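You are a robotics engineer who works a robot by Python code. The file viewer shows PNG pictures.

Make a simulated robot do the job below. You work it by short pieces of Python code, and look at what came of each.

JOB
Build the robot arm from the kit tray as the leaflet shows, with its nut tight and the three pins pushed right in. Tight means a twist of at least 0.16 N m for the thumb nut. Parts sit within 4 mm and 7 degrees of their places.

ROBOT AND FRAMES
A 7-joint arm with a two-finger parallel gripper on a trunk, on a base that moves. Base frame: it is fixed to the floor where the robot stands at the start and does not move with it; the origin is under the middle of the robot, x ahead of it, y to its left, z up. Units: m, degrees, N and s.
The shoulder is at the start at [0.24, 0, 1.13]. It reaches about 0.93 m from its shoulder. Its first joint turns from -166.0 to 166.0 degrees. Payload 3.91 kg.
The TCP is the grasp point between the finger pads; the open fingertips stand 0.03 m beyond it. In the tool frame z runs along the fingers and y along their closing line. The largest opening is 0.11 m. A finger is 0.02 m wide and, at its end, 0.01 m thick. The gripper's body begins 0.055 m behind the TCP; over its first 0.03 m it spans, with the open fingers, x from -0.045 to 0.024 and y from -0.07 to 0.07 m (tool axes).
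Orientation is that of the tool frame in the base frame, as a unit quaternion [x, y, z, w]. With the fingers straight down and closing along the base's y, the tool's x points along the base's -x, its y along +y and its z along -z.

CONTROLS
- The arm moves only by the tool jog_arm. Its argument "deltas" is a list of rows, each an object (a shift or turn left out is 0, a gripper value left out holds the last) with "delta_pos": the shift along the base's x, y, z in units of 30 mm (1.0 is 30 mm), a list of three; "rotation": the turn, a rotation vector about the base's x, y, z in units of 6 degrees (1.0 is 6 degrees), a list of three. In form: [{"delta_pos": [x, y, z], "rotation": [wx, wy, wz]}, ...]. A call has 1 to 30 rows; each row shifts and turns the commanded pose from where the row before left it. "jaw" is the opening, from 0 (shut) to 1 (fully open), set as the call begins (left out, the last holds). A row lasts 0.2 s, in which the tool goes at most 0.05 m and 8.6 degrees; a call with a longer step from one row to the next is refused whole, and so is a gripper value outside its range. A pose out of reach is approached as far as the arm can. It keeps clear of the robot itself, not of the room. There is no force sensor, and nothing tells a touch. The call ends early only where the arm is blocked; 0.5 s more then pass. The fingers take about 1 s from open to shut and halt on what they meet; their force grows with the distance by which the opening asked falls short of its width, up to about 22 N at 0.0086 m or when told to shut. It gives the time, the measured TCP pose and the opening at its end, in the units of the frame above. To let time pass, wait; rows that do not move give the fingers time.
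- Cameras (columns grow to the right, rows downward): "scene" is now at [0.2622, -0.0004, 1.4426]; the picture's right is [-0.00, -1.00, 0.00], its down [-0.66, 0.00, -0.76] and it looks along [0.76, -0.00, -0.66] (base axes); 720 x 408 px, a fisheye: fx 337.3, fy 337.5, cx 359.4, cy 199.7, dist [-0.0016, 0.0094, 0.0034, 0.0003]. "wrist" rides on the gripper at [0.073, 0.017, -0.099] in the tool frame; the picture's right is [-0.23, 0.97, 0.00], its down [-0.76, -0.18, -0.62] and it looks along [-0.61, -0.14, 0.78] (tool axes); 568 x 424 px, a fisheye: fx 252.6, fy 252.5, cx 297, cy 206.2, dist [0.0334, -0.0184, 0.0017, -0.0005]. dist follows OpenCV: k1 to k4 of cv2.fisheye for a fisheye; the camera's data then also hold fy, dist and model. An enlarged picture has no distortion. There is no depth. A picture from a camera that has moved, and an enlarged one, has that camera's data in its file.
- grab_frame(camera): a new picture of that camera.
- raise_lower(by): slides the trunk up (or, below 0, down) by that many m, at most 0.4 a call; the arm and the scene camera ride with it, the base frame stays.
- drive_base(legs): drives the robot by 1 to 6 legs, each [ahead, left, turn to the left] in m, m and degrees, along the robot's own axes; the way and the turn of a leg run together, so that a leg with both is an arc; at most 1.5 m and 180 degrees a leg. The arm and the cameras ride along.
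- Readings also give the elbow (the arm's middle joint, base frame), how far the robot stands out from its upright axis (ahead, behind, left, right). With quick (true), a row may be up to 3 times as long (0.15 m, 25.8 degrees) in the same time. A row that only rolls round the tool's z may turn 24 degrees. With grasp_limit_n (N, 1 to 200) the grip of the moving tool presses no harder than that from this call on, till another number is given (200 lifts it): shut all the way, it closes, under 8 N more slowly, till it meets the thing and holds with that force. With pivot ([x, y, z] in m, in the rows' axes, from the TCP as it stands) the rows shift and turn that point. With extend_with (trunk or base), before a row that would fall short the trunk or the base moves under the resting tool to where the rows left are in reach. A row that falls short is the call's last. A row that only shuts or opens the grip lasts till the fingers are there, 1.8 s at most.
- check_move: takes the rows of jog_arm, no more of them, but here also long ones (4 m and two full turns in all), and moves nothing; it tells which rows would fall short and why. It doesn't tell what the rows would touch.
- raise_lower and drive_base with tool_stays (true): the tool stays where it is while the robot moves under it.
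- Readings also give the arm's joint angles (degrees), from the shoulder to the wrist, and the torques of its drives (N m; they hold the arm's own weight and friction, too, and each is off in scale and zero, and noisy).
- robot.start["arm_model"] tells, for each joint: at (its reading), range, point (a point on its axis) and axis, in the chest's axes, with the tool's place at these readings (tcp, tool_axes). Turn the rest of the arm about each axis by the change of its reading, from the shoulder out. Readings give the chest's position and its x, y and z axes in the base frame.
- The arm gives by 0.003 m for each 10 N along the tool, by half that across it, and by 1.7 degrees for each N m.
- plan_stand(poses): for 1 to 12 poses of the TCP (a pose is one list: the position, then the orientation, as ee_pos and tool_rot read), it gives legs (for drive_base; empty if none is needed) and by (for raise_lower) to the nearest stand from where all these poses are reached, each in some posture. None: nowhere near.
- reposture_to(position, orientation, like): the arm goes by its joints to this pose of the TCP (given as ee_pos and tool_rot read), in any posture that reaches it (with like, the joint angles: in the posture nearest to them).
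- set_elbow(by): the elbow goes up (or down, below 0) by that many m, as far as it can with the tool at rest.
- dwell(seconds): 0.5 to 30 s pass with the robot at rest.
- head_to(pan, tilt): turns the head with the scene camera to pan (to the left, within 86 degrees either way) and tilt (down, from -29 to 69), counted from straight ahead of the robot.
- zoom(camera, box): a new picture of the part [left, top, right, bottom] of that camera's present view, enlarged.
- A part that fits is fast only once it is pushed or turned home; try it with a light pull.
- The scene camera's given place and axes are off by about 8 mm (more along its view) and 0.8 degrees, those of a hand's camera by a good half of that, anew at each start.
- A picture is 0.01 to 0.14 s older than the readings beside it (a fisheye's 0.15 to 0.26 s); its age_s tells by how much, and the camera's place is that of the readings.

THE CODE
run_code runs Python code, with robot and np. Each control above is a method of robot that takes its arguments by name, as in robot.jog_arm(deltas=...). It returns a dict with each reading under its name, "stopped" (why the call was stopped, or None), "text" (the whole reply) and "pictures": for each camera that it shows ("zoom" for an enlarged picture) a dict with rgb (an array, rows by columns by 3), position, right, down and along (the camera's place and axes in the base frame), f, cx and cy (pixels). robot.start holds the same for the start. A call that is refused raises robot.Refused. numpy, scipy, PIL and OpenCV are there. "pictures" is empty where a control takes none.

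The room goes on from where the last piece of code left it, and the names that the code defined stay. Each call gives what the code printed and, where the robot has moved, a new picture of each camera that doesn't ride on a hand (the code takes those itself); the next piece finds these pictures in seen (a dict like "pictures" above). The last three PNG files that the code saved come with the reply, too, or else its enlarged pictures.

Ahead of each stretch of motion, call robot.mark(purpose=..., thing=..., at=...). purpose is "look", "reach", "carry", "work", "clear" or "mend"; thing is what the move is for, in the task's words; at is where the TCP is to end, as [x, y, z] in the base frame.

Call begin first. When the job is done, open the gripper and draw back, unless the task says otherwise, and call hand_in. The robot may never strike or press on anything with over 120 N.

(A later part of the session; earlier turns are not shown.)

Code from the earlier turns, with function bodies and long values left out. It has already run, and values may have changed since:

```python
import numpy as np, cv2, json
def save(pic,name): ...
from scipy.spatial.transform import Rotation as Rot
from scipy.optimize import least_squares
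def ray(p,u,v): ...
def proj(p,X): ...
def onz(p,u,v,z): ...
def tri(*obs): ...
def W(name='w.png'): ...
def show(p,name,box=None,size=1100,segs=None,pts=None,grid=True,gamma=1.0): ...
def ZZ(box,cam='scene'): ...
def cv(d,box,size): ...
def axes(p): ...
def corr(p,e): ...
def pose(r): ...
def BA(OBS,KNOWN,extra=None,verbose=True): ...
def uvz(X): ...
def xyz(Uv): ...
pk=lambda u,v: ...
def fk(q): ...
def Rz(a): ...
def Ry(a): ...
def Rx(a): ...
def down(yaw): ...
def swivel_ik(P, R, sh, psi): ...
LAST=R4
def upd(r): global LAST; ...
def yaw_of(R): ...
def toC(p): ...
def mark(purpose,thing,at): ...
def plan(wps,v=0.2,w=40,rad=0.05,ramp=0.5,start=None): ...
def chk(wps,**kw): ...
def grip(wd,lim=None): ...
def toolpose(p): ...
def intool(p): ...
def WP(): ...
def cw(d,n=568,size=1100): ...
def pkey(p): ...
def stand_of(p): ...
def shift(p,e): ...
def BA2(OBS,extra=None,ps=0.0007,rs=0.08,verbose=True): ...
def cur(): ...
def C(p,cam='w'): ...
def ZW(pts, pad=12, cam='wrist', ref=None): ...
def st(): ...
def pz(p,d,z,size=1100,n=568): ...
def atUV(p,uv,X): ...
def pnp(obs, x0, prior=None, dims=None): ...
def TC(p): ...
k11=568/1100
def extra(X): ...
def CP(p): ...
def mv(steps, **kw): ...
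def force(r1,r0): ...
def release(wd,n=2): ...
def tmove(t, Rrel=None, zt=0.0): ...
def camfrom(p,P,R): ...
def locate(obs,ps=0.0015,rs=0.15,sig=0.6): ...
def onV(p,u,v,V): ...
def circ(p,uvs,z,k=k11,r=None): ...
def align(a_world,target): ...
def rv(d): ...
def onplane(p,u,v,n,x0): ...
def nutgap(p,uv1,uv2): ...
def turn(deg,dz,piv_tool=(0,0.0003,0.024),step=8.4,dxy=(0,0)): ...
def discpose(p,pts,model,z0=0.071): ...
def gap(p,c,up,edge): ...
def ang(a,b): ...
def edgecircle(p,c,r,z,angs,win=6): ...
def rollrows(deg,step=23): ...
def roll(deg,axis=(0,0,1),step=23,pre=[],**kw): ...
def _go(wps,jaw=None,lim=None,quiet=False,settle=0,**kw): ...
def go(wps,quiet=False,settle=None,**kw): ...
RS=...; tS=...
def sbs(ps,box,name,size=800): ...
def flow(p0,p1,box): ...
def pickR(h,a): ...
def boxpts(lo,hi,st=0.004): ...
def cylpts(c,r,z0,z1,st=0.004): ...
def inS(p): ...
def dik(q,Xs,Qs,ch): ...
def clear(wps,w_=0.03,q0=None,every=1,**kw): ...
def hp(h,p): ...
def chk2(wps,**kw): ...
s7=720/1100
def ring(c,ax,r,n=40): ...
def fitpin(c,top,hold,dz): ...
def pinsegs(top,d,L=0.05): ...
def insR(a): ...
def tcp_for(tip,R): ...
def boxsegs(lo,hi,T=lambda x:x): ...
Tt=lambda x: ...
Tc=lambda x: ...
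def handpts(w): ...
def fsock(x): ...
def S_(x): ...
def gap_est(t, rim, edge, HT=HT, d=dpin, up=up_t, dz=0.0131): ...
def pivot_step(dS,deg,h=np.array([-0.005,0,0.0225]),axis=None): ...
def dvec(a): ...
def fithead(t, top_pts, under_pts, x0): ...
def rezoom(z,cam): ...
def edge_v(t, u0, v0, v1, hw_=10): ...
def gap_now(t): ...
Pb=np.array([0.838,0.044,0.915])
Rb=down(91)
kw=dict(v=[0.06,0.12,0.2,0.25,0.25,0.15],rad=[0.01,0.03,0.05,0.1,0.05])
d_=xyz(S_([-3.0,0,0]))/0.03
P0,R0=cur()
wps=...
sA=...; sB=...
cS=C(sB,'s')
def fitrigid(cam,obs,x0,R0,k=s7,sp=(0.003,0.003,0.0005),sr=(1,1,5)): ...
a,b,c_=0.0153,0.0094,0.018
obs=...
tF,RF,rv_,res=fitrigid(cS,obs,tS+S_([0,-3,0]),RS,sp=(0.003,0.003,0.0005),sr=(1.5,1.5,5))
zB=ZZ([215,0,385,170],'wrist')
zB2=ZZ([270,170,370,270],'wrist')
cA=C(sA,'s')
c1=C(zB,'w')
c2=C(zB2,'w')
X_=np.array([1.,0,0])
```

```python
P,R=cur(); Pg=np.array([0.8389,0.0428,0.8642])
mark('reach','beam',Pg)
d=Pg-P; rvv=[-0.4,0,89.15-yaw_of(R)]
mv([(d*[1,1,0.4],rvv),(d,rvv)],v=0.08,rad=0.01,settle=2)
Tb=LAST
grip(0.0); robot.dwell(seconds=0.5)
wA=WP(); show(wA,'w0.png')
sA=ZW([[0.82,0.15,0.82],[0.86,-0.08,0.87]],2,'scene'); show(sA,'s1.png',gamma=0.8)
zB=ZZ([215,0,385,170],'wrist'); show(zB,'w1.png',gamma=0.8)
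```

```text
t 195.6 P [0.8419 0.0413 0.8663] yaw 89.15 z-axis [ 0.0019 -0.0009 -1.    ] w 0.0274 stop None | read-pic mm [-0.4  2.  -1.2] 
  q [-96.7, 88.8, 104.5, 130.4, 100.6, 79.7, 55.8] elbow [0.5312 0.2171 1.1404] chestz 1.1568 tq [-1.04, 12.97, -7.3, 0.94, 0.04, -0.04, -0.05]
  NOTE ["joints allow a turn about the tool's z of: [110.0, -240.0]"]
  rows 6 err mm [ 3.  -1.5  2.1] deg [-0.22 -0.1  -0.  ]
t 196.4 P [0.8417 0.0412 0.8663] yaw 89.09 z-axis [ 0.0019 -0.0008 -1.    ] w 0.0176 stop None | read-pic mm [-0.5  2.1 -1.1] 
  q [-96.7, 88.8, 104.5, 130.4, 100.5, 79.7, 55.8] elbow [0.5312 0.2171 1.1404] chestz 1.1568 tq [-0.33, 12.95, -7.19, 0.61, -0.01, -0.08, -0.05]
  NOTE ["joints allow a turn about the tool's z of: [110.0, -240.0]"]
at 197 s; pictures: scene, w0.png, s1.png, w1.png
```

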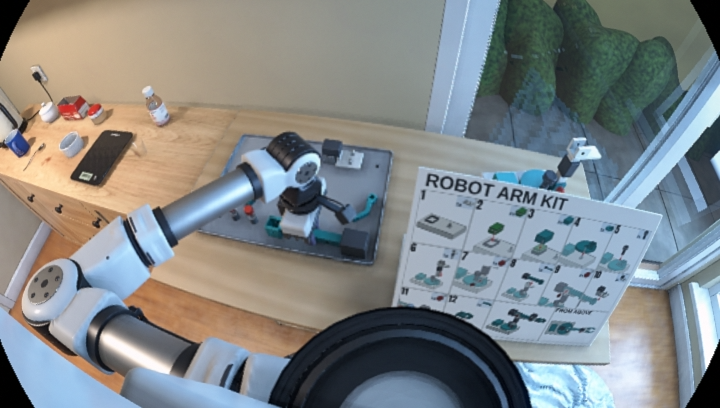

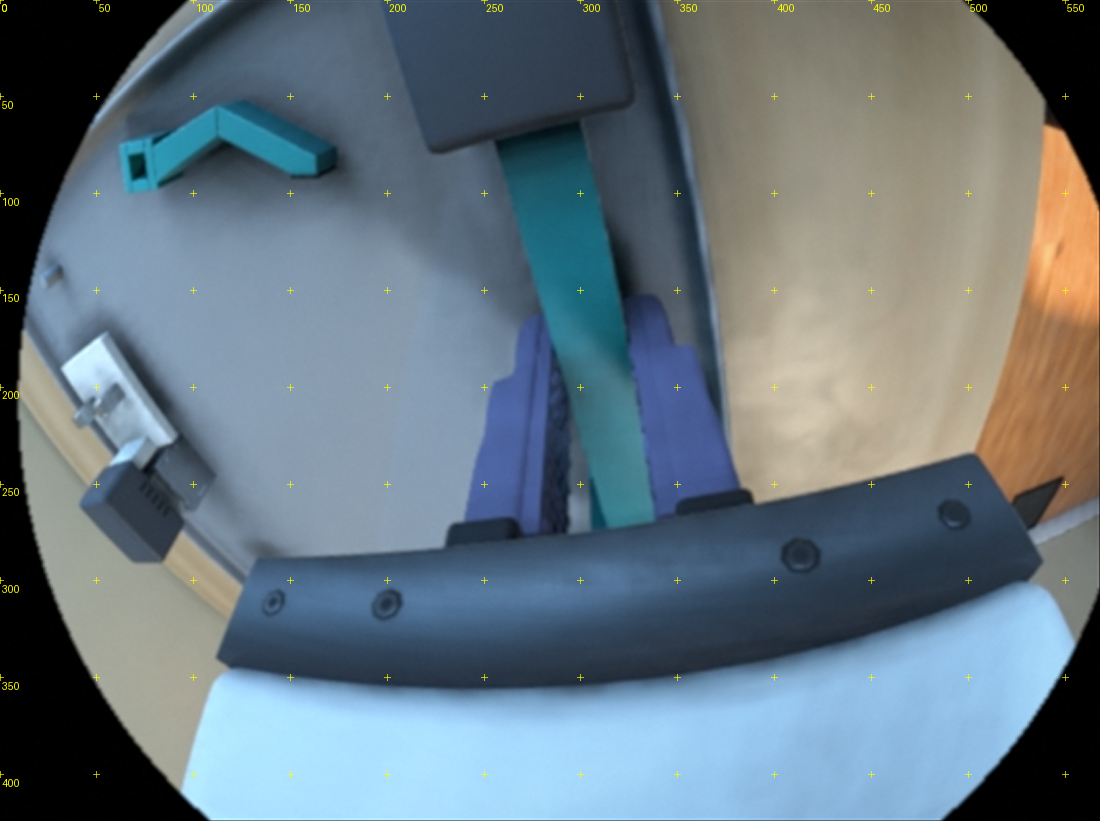

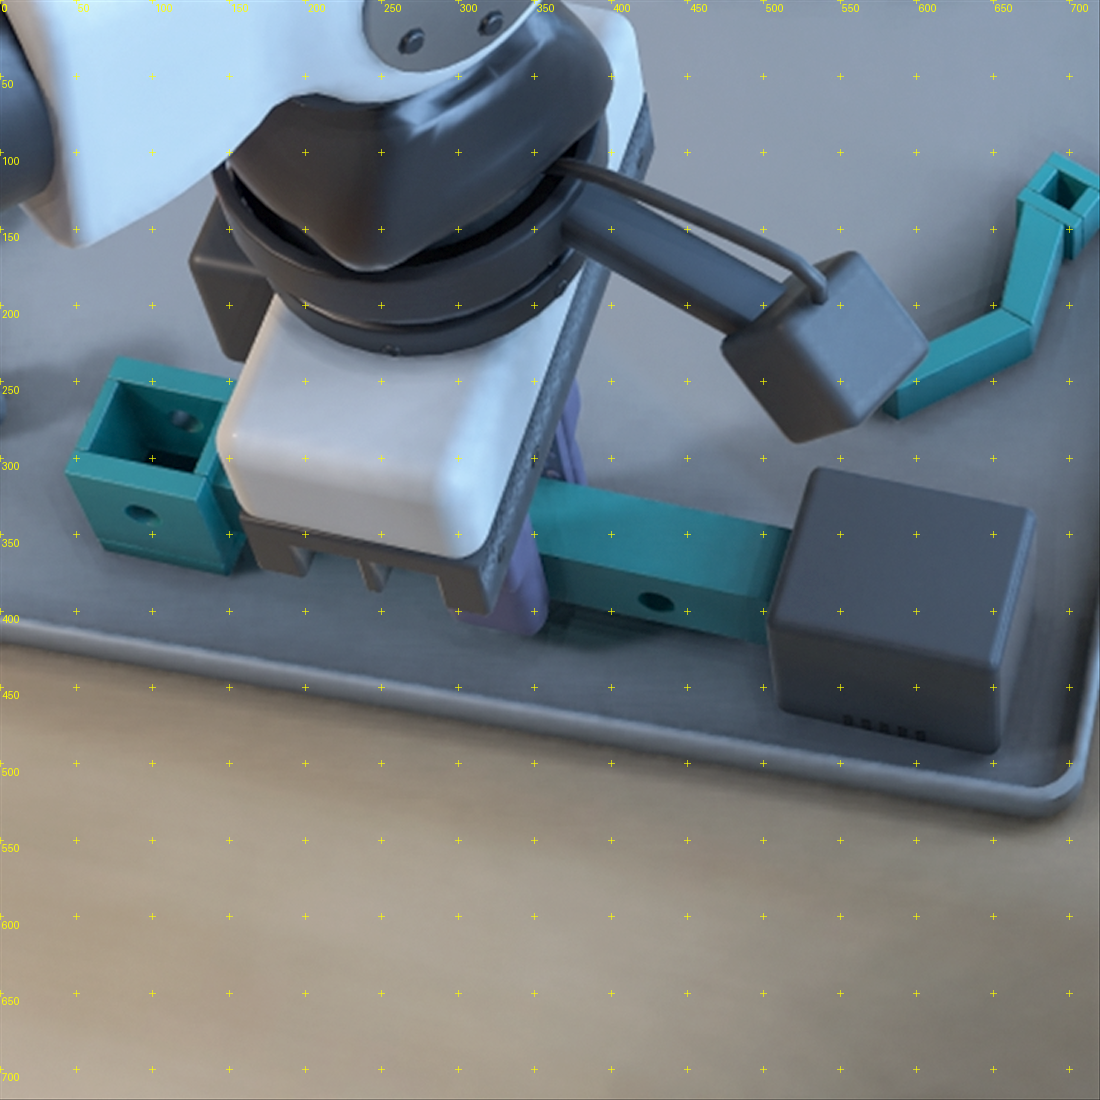

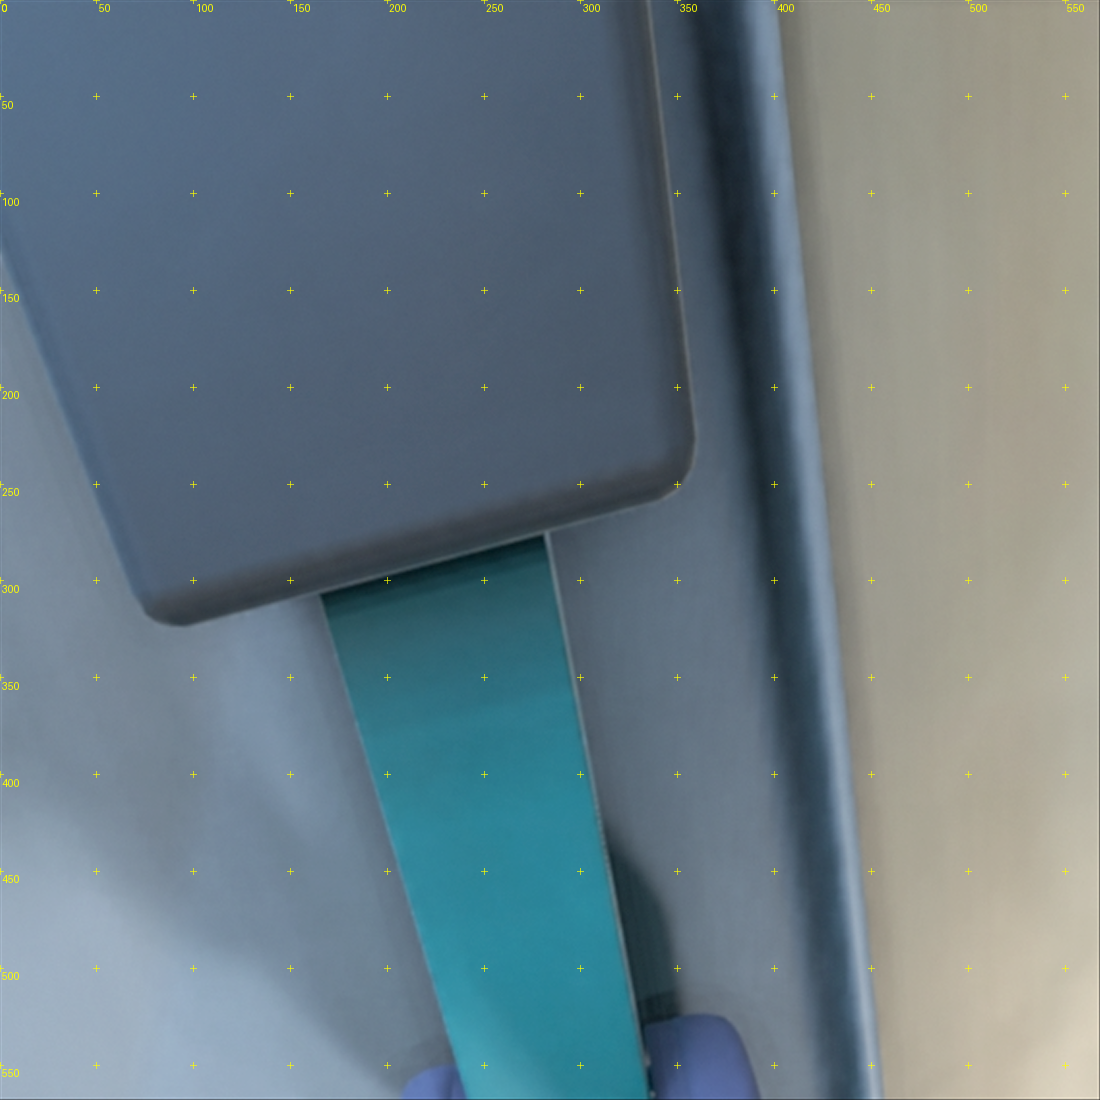

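```python
tB=TC(zB)
for zt in (0.006,0.009,0.012,0.015):
    far=np.array([onz(tB,321*k11,593*k11,zt),onz(tB,466*k11,1099*k11,zt)]); near=np.array([onz(tB,548*k11,532*k11,zt),onz(tB,643*k11,1010*k11,zt)])
    print(zt,(far*1e3).round(1).tolist(),(near*1e3).round(1).tolist())
cA=C(sA,'s'); P,R=cur()
show(cA,'s1.png',box=[280,280,520,460],gamma=0.7,segs=[(P+R@np.array([0.0093,s*0.009,z0]),P+R@np.array([0.0093,s*0.009,z1])) for s in (1,-1) for z0,z1 in [(-0.02,0.03)]]+[(P+R@np.array([0.0093,0.009,0.03]),P+R@np.array([0.0093,0.019,0.03]))])
for nm,uv in [('top',(560,559)),('top',(768,597)),('bot',(560,602)),('bot',(765,642)),('hole',(656,602))]:
    X=onplane(cA,uv[0]*s7,uv[1]*s7,X_,np.array([0.8295,0,0])); print(nm,X)
```

```text
0.006 [[61.0, -7.3, 6.0], [17.9, -7.9, 6.0]] [[61.0, 9.7, 6.0], [23.2, 10.1, 6.0]]
0.009 [[60.7, -7.9, 9.0], [16.2, -8.5, 9.0]] [[60.7, 9.6, 9.0], [21.7, 10.1, 9.0]]
0.012 [[60.4, -8.4, 12.0], [14.6, -9.1, 12.0]] [[60.4, 9.6, 12.0], [20.3, 10.0, 12.0]]
0.015 [[60.1, -9.0, 15.0], [13.0, -9.7, 15.0]] [[60.1, 9.5, 15.0], [18.8, 10.0, 15.0]]
top [0.8295 0.026  0.8575]
top [ 0.8295 -0.0196  0.8583]
bot [0.8295 0.0285 0.8367]
bot [ 0.8295 -0.0176  0.8364]
hole [0.8295 0.006  0.8457]
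at 197 s; pictures: s1.png
```

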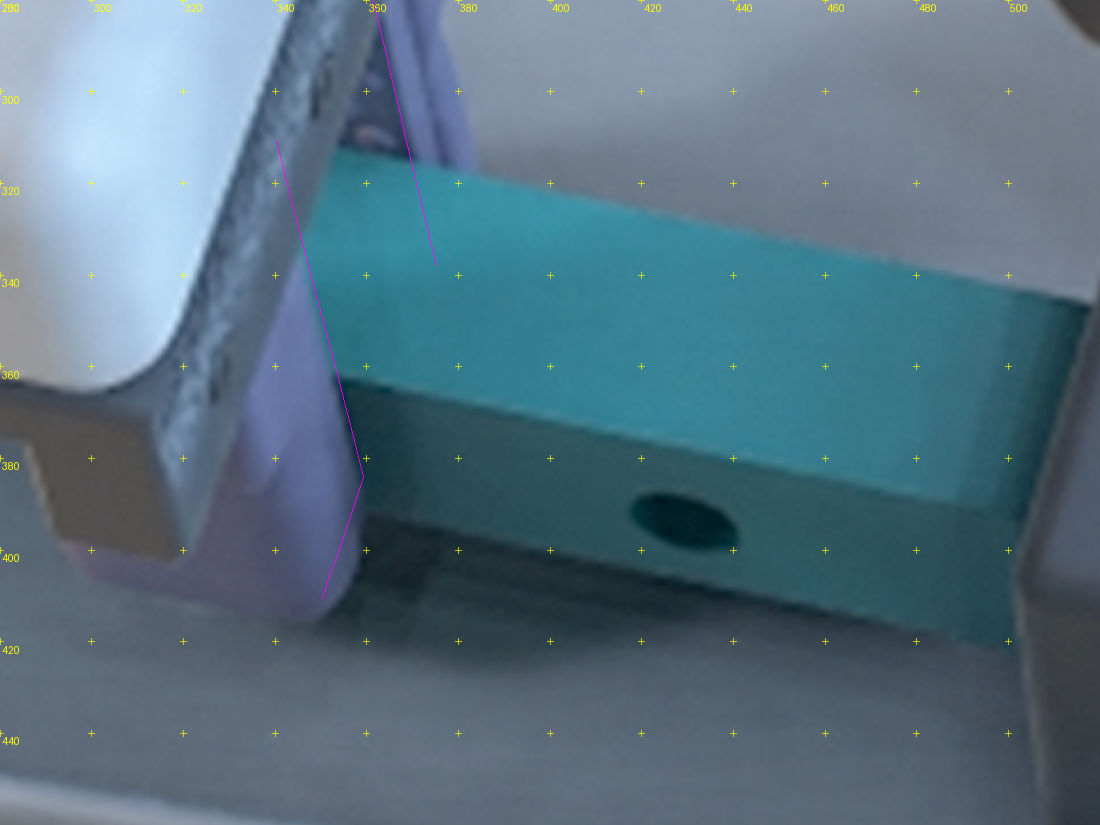

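```python
HELD=np.vstack([boxpts([-0.068,-.009,.010],[0.061,.009,.032]),boxpts([0.061,-.02,-.001],[0.11,.02,.044]),boxpts([-0.098,-.0155,.002],[-0.066,.0155,.04])])
RF2=Rz(17.9); FK=tS+S_([3.1,-0.7,120.5])   # fork top centre
Pf=FK+RF2@np.array([0,-0.0345,0.032+0.007]); Rf=Rot.from_rotvec(RF2@np.radians([-1.0,0,0])).as_matrix()@down(287.9)
print(FK,Pf,Rf[:,0],Rf[:,2])
P0,R0=cur()
wps=[(P0+[0,0,0.06],R0),([0.90,0.04,1.02],down(140)),([1.0,-0.08,1.09],down(205)),([1.04,-0.35,1.095],down(265)),(Pf+[0,0,0.035],Rf),(Pf,Rf)]
kw=dict(v=[0.1,0.2,0.22,0.22,0.18,0.06],rad=[0.02,0.08,0.1,0.1,0.02])
qp=clear(wps,0.018,every=2,**kw)
print(chk2(wps+[(Pf-[0,0,0.034],Rf)],v=0.3,w=60,rad=0.03))
```

```text
[ 1.0579 -0.4728  1.0125] [ 1.0685 -0.5056  1.0515] [-0.3073  0.9514 -0.0175] [ 0.0054 -0.0166 -0.9998]
0 [0.842 0.041 0.866] [-96.  89. 104. 131. 100.  80.  55.] E [0.53 0.22 1.14] er0.000 [('held-beam', 0), ('fing-beam', 1), ('held-rim', 12)]
2 [0.842 0.041 0.882] [-96.  90. 102. 131.  98.  81.  55.] E [0.53 0.22 1.15] er0.000 [('held-beam', 0), ('fing-beam', 1), ('held-rim', 14)]
4 [0.843 0.041 0.92 ] [-97.  92.  97. 132.  93.  83.  56.] E [0.53 0.22 1.17] er0.000 [('held-beam', 8), ('fing-beam', 38), ('held-rim', 46)]
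6 [0.858 0.041 0.952] [-95.  94.  92. 130.  88.  86.  42.] E [0.54 0.22 1.18] er0.000 [('held-beam', 40), ('fing-beam', 70), ('held-rim', 77)]
8 [0.877 0.04  0.983] [-92.  97.  88. 127.  83.  87.  25.] E [0.56 0.22 1.2 ] er0.000 [('held-beam', 78), ('cam-leaflet', 87), ('fing-beam', 94)]
10 [0.899 0.03  1.011] [-88. 100.  86. 123.  79.  88.   8.] E [0.59 0.21 1.22] er0.000 []
12 [0.921 0.011 1.033] [-83. 103.  84. 120.  76.  88. -10.] E [0.61 0.2  1.24] er0.000 []
14 [ 0.946 -0.015  1.052] [-78. 106.  84. 117.  73.  88. -29.] E [0.65 0.19 1.26] er0.000 [('body-leaflet', 91)]
16 [ 0.969 -0.047  1.068] [-72. 109.  85. 113.  70.  87. -48.] E [0.68 0.17 1.28] er0.000 [('held-leaflet', 68)]
18 [ 0.989 -0.084  1.08 ] [-65. 113.  86. 110.  67.  86. -67.] E [0.71 0.14 1.3 ] er0.000 [('held-leaflet', 43)]
20 [ 1.008 -0.146  1.09 ] [-56. 116.  89. 106.  64.  84. -88.] E [0.75 0.1  1.32] er0.000 [('held-leaflet', 65)]
22 [ 1.021 -0.219  1.093] [ -45.  119.   93.  102.   62.   82. -110.] E [0.79 0.05 1.33] er0.000 [('held-leaflet', 95)]
24 [ 1.032 -0.293  1.094] [ -33.  121.   97.   96.   59.   81. -131.] E [ 0.82 -0.    1.34] er0.000 [('held-column', 82)]
26 [ 1.043 -0.362  1.093] [ -21.  121.  102.   88.   58.   81. -148.] E [ 0.84 -0.06  1.34] er0.000 [('held-column', 40), ('fing-column', 94)]
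28 [ 1.055 -0.432  1.091] [  -9.  119.  106.   77.   58.   82. -159.] E [ 0.86 -0.13  1.32] er0.000 [('held-column', 39), ('fing-column', 49)]
30 [ 1.068 -0.5    1.083] [   4.  116.  111.   63.   58.   84. -169.] E [ 0.87 -0.2   1.3 ] er0.000 [('held-column', 27), ('fing-column', 40)]
32 [ 1.068 -0.506  1.061] [   4.  114.  112.   64.   59.   82. -169.] E [ 0.87 -0.2   1.29] er0.000 [('held-column', 7), ('fing-column', 19)]
34 [ 1.068 -0.506  1.051] [   4.  113.  112.   64.   59.   81. -170.] E [ 0.87 -0.2   1.29] er0.000 [('held-column', 6), ('fing-column', 11), ('body-column', 93)]
(22, 'every row is in reach')
at 197 s; pictures: scene
```

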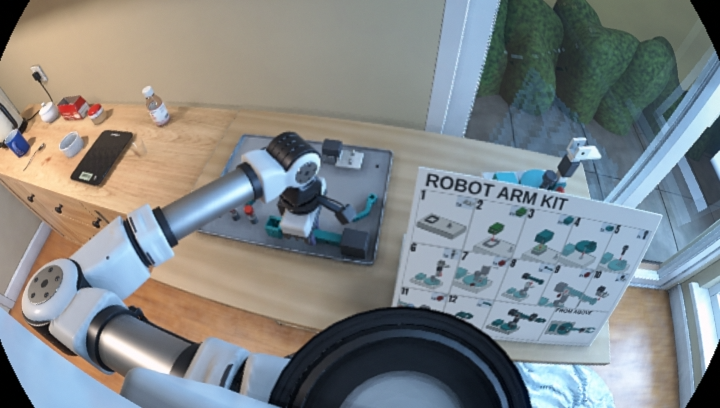

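```python
mark('carry','beam',Pf-[0,0,0.033])
wps=[(P0+[0,0,0.04],R0),([0.90,0.04,1.02],down(140)),([1.0,-0.08,1.09],down(205)),([1.04,-0.35,1.095],down(262)),(Pf+[0,0,0.028],Rot.from_rotvec([0,0,np.radians(-3)]).as_matrix()@Rf),(Pf,Rf)]
kw=dict(v=[0.12,0.2,0.25,0.25,0.22,0.09],rad=[0.02,0.08,0.1,0.1,0.02],w=42.5)
print(len(plan(wps,**kw)[0]))
go(wps,**kw)
Tb=LAST; P,R=cur()
zA=ZW([FK+[0,0,0.01],FK+S_([20,25,-30]),FK+S_([-20,-25,-30])],8); show(zA,'w1.png',gamma=0.9)
sA=ZW([FK+S_([0,70,40]),FK+S_([0,-120,-30])],2,'scene'); show(sA,'s1.png',gamma=0.8)
sB=ZW([FK],10,'scene'); show(sB,'s2.png',gamma=0.8)
```

```text
30
t 204.1 P [ 1.0658 -0.5046  1.051 ] yaw 287.76 z-axis [ 0.0087 -0.0149 -0.9999] w 0.0176 stop None | read-pic mm [ 1.3  1.  -0.6] 
  q [1.7, 108.2, 102.5, 65.3, 68.4, 85.9, -172.4] elbow [ 0.8804 -0.1897  1.2625] chestz 1.1571 tq [-0.49, 21.45, -7.33, -3.31, 0.03, 0.01, 0.01]
  NOTE ["joints allow a turn about the tool's z of: [340.0, 0.0]"]
  rows 30 err mm [-2.7  1.  -0.5] deg [ 0.1  -0.19 -0.14]
at 204 s; pictures: scene, w1.png, s1.png, s2.png
```

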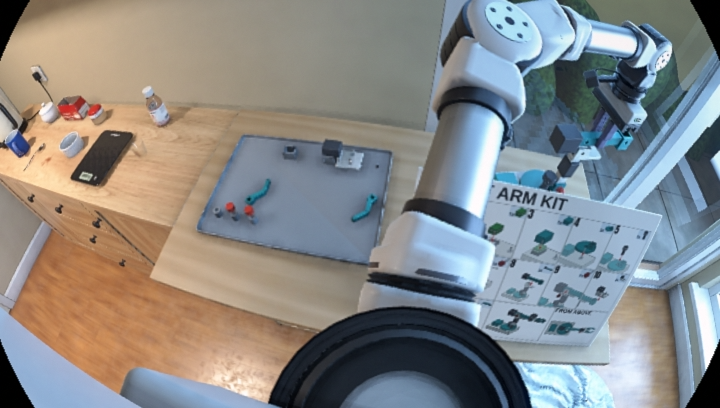

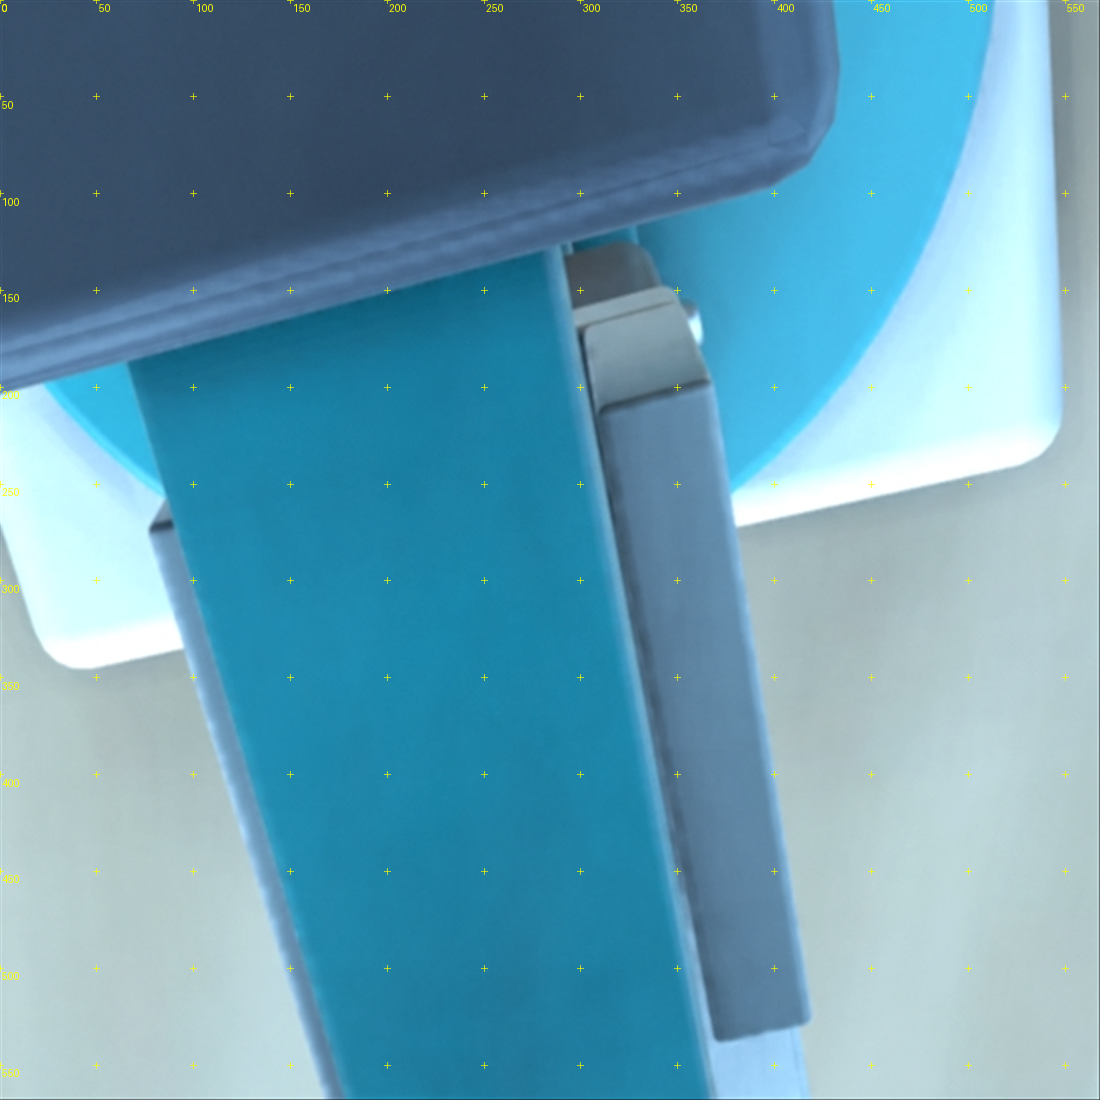

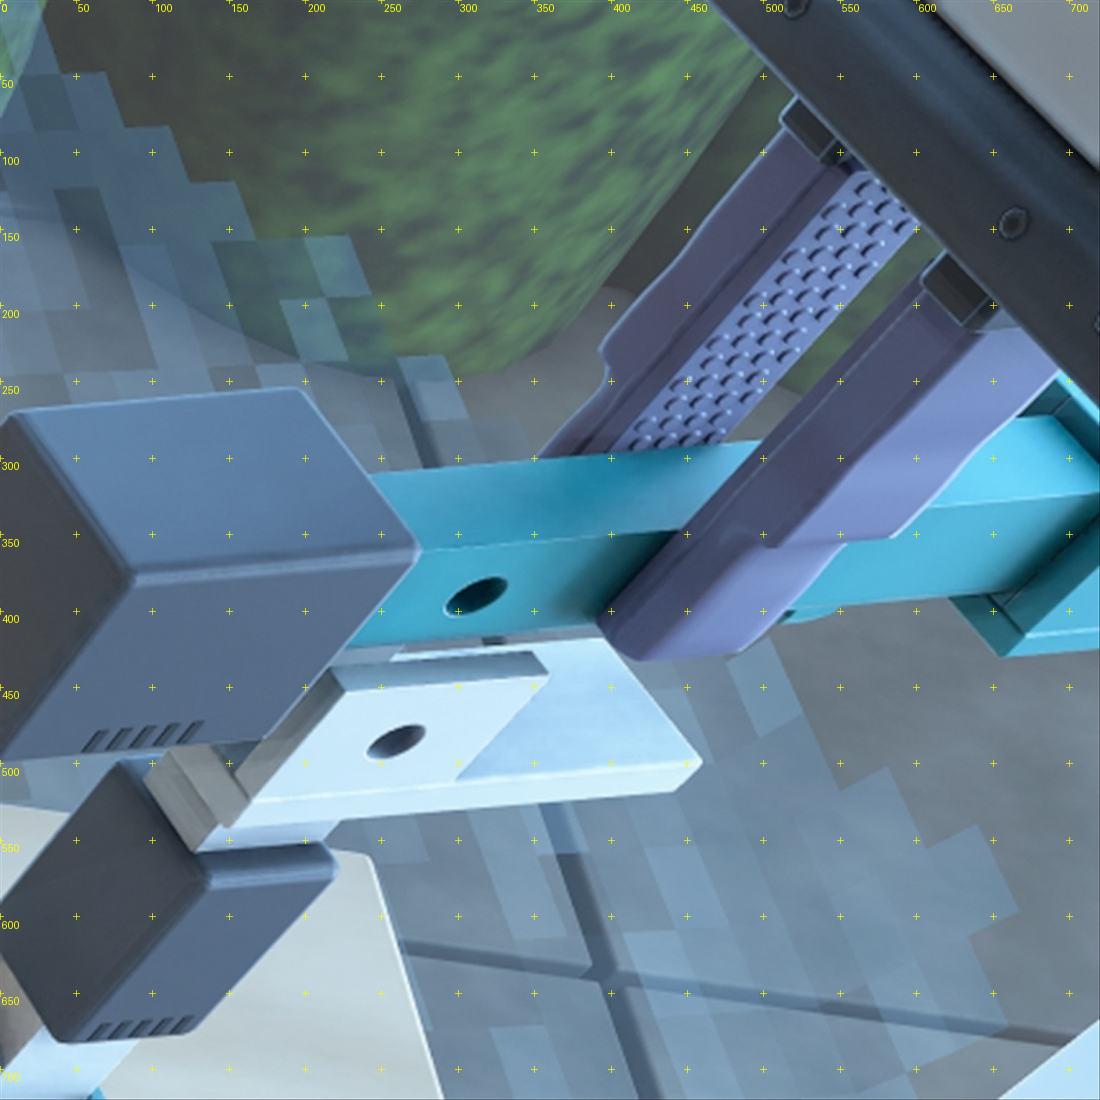

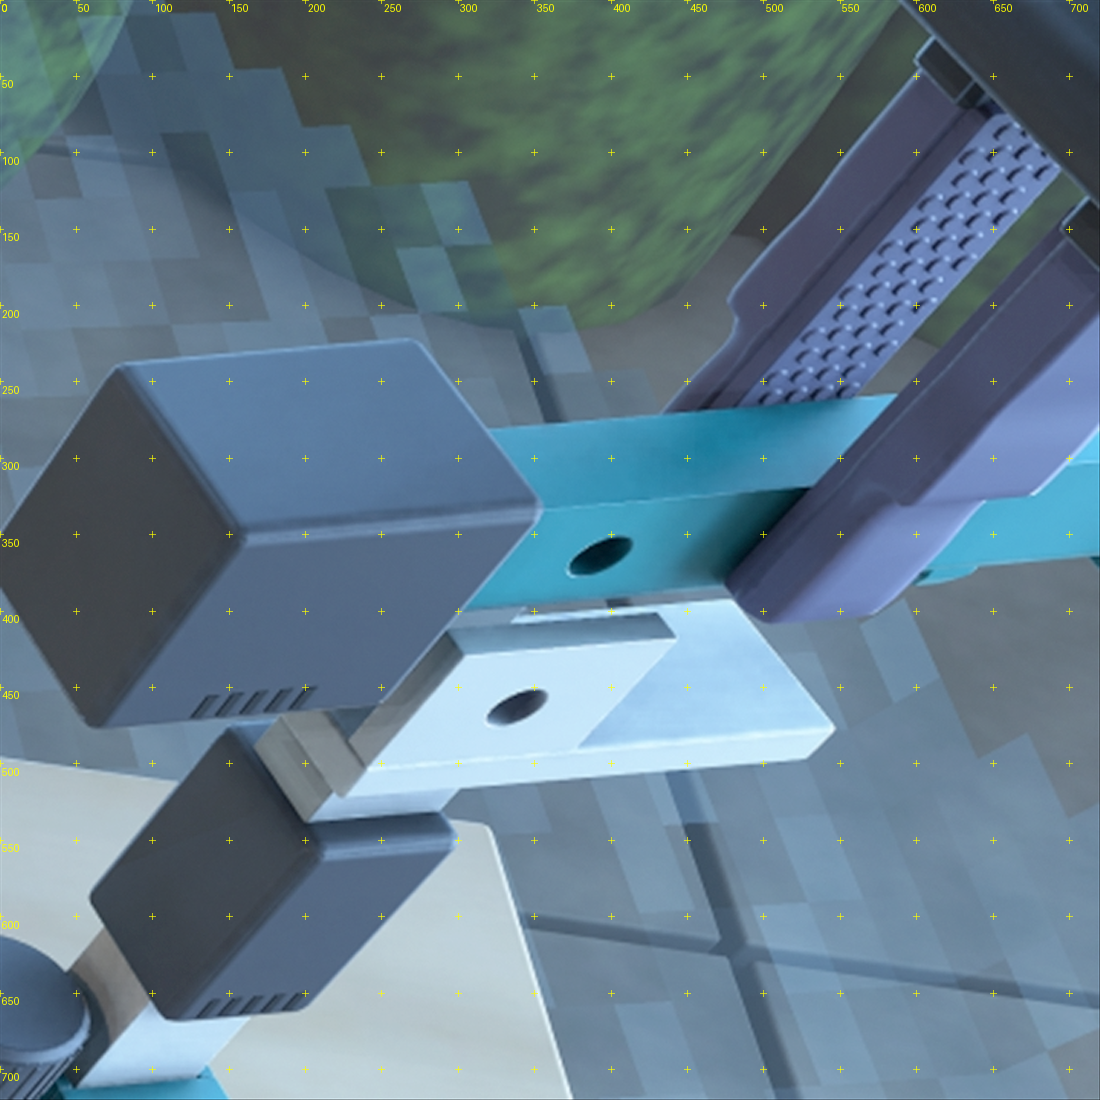

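```python
tA=TC(zA); cA=C(sA,'s'); cB=C(sB,'s')
for zt in (0.037,0.039,0.041):
    q=np.array([onz(tA,u*k11,v*k11,zt) for u,v in [(601,409),(716,1041),(711,381),(811,1021),(150,530),(325,1099)]]); print(zt,(q[:,:2]*1e3).round(2).tolist())
print('beam +y bottom',[(onz(tA,u*k11,v*k11,0.032)*1e3).round(2) for u,v in [(562,247),(600,470),(650,750),(716,1099)]])
print('beam +y top',[(onz(tA,u*k11,v*k11,0.010)*1e3).round(2) for u,v in [(545,250),(700,1099)]])
print('beam -y top',[(onz(tA,u*k11,v*k11,0.010)*1e3).round(2) for u,v in [(128,362),(350,1099)]])
U2,V2=RF2[:,0],RF2[:,1]
hf=onplane(cB,517*s7,707*s7,U2,FK-U2*0.0153); hb=onplane(cB,600*s7,556*s7,U2,FK-U2*0.009)
print('holes',RF2.T@(hf-FK)*1e3,RF2.T@(hb-FK)*1e3)
for nm,uv,off in [('beam bot L',(358,646),0.009),('beam bot R',(945,597),0.009),('beam top L',(425,551),0.009),('beam top R',(1095,493),0.009),('lug',(790,621),0.005),('lug r',(835,609),0.005),('shelf L',(245,803),0.0153),('shelf R',(702,762),0.0153),('sock bot',(1001,656),0.0153)]:
    print(nm,(RF2.T@(onplane(cA,uv[0]*s7,uv[1]*s7,U2,FK-U2*off)-FK)*1e3).round(1))
show(cA,'s1.png',box=[440,340,620,480],gamma=0.7)
show(tA,'w1.png',box=[260,100,440,300],gamma=0.8)
show(tA,'w2.png',box=[300,420,440,568],gamma=0.8)
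```

```text
0.037 [[50.55, 9.66], [15.42, 9.51], [50.52, 15.42], [15.39, 15.38], [50.4, -14.99], [17.13, -15.02]]
0.039 [[50.24, 9.63], [14.56, 9.48], [50.21, 15.49], [14.52, 15.45], [50.09, -15.4], [16.3, -15.43]]
0.041 [[49.93, 9.61], [13.69, 9.45], [49.9, 15.55], [13.66, 15.51], [49.77, -15.81], [15.46, -15.85]]
beam +y bottom [array([58.43,  9.31, 32.  ]), array([48.69,  9.11, 32.  ]), array([34.73,  8.95, 32.  ]), array([13.98,  8.94, 32.  ])]
beam +y top [array([60.64,  8.98, 10.  ]), array([24.31,  8.58, 10.  ])]
beam -y top [array([60.7 , -8.26, 10.  ]), array([28.16, -8.26, 10.  ])]
holes [-15.3     -3.8852 -14.0305] [-9.     -2.7307 13.6651]
beam bot L [-9.  11.2  4. ]
beam bot R [ -9.  -91.1   4.1]
beam top L [-9.  14.  25.4]
beam top R [ -9.  -98.8  26.3]
lug [ -5.  -72.1  -3.3]
lug r [ -5.  -78.5  -1.2]
shelf L [-15.3  14.8 -26.9]
shelf R [-15.3 -67.2 -26.3]
sock bot [ -15.3 -104.    -4.8]
at 204 s; pictures: s1.png, w1.png, w2.png
```

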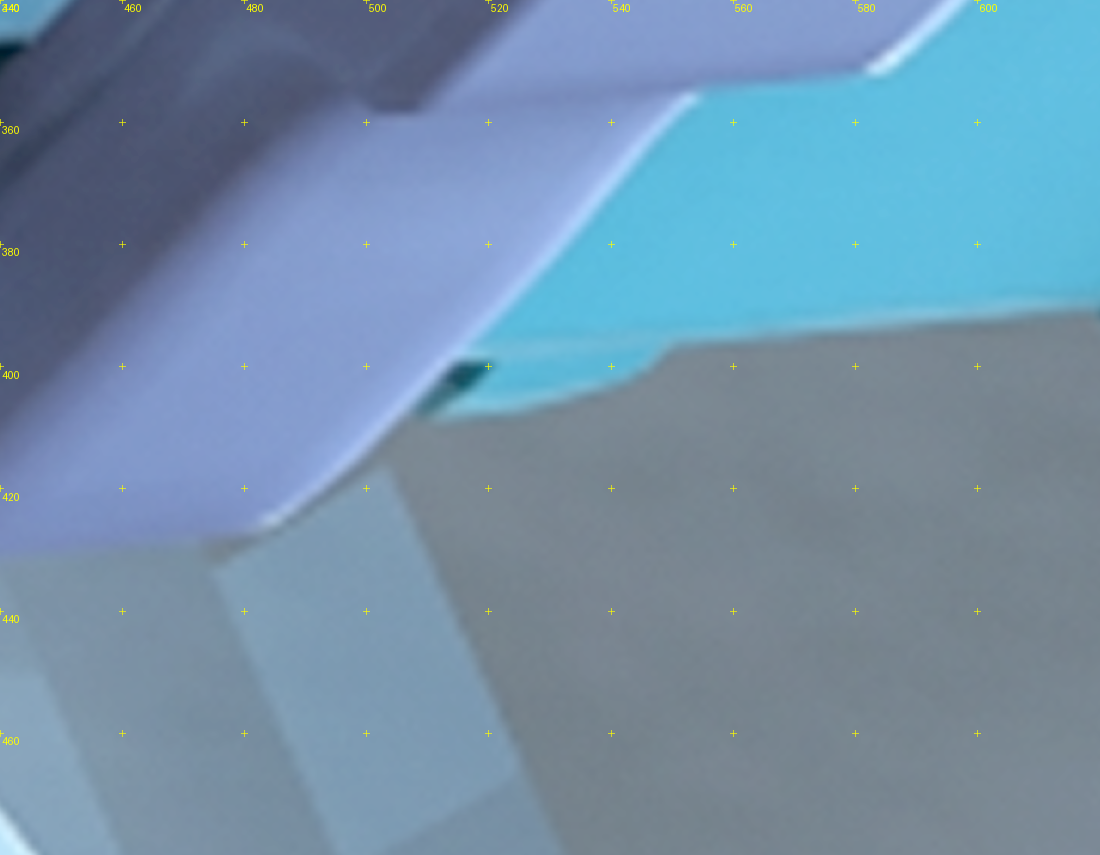

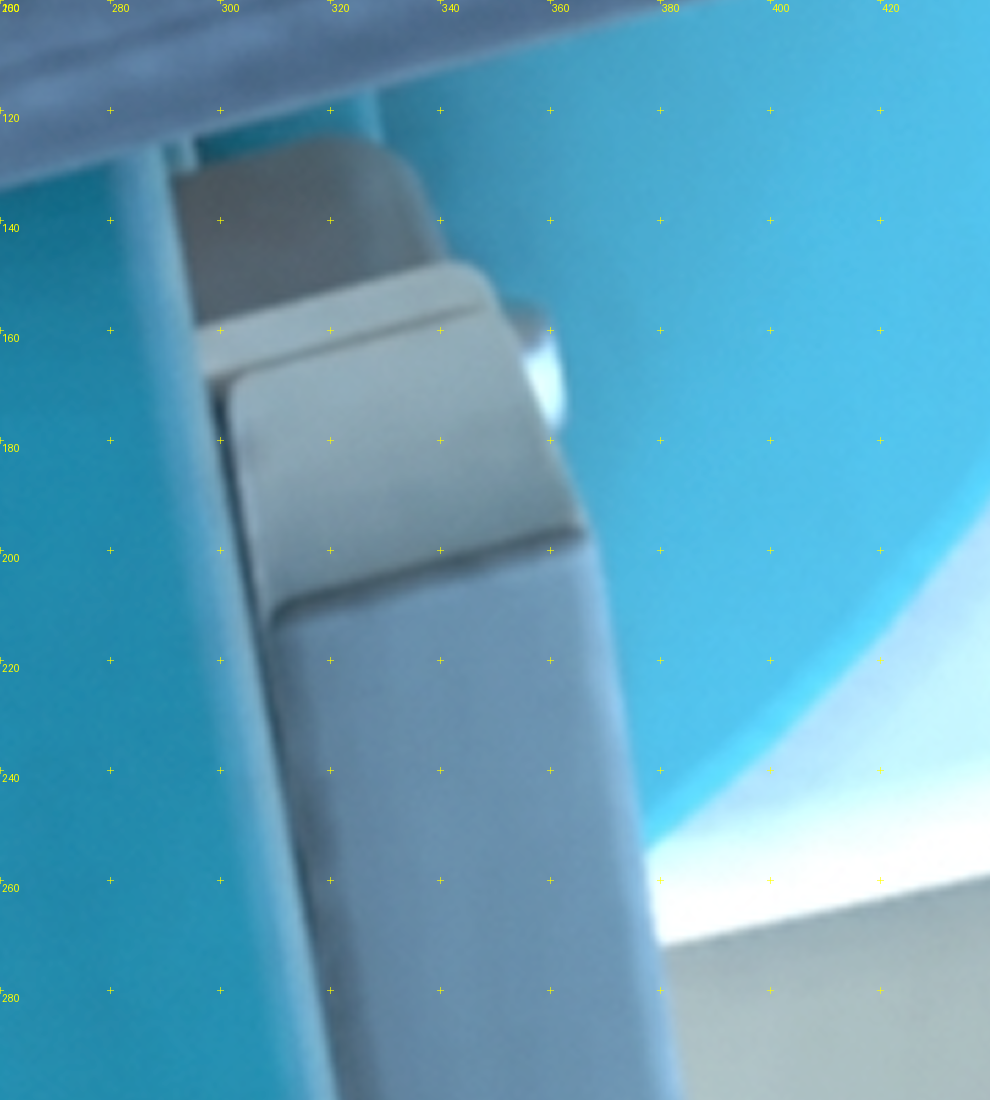

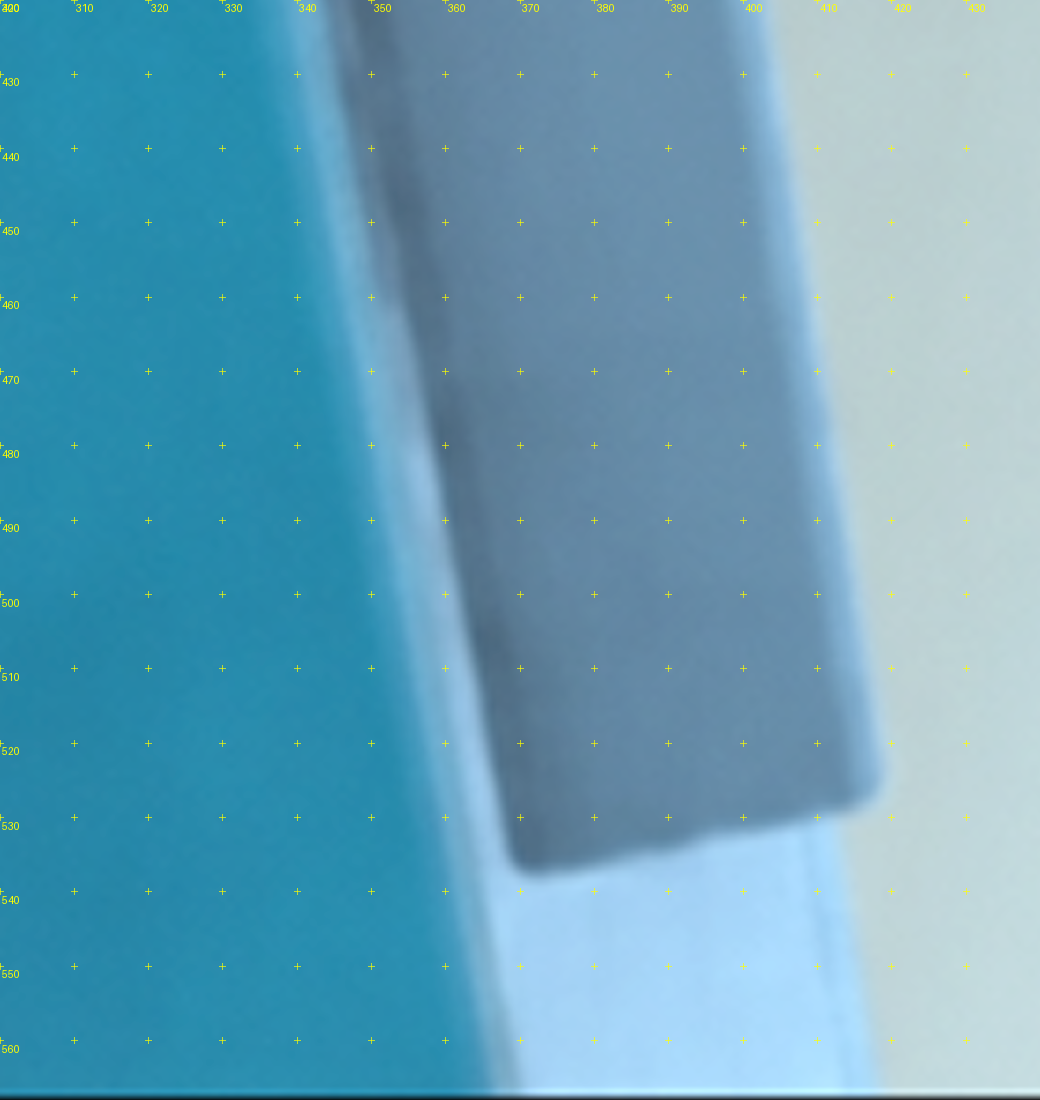

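```python
def F_(x): return RF2@np.array(x,float)*1e-3
mv([(F_([0,-0.8,-2]),None),(F_([0,-0.8,-12]),None)],v=0.02,rad=0.002)
f=force(LAST,Tb); print(RF2.T@f[:3])
if f[2]<3.5:
    mv([(F_([0,0,-17]),None)],v=0.02)
    print(RF2.T@force(LAST,Tb)[:3])
zA=ZW([FK+[0,0,0.01],FK+S_([20,25,-30]),FK+S_([-20,-25,-30])],8); show(zA,'w1.png',gamma=0.9)
sA=ZW([FK+S_([0,50,20]),FK+S_([0,-120,-30])],2,'scene'); show(sA,'s1.png',gamma=0.8)
```

```text
t 206.0 P [ 1.0679 -0.5039  1.0382] yaw 287.79 z-axis [ 0.0079 -0.0147 -0.9999] w 0.0176 stop None | read-pic mm [ 0.8 -0.3  0.5] 
  q [1.8, 107.2, 103.1, 65.6, 69.0, 84.8, -172.5] elbow [ 0.8809 -0.1855  1.2573] chestz 1.1571 tq [-0.53, 22.11, -7.4, -3.22, 0.04, 0.02, 0.01]
  NOTE ["joints allow a turn about the tool's z of: [340.0, 0.0]"]
  rows 6 err mm [ 1.9  1.5 -0.8] deg [0.01 0.05 0.03]
[ 0.3968 -0.496  -0.72  ]
t 208.1 P [ 1.0677 -0.5034  1.0239] yaw 287.85 z-axis [ 0.0057 -0.0062 -1.    ] w 0.0176 stop None | read-pic mm [ 0.1 -0.8 -1.7] 
  q [2.3, 107.0, 105.3, 65.6, 68.2, 83.3, -172.4] elbow [ 0.8833 -0.1917  1.2559] chestz 1.1568 tq [-0.66, 19.43, -5.96, -2.75, 0.09, -0.35, -0.01]
  NOTE ["joints allow a turn about the tool's z of: [340.0, 0.0]"]
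  rows 7 err mm [-0.3  0.5  2.7] deg [0.49 0.12 0.06]
[-0.3105  0.4051  4.54  ]
at 208 s; pictures: scene, w1.png, s1.png
```

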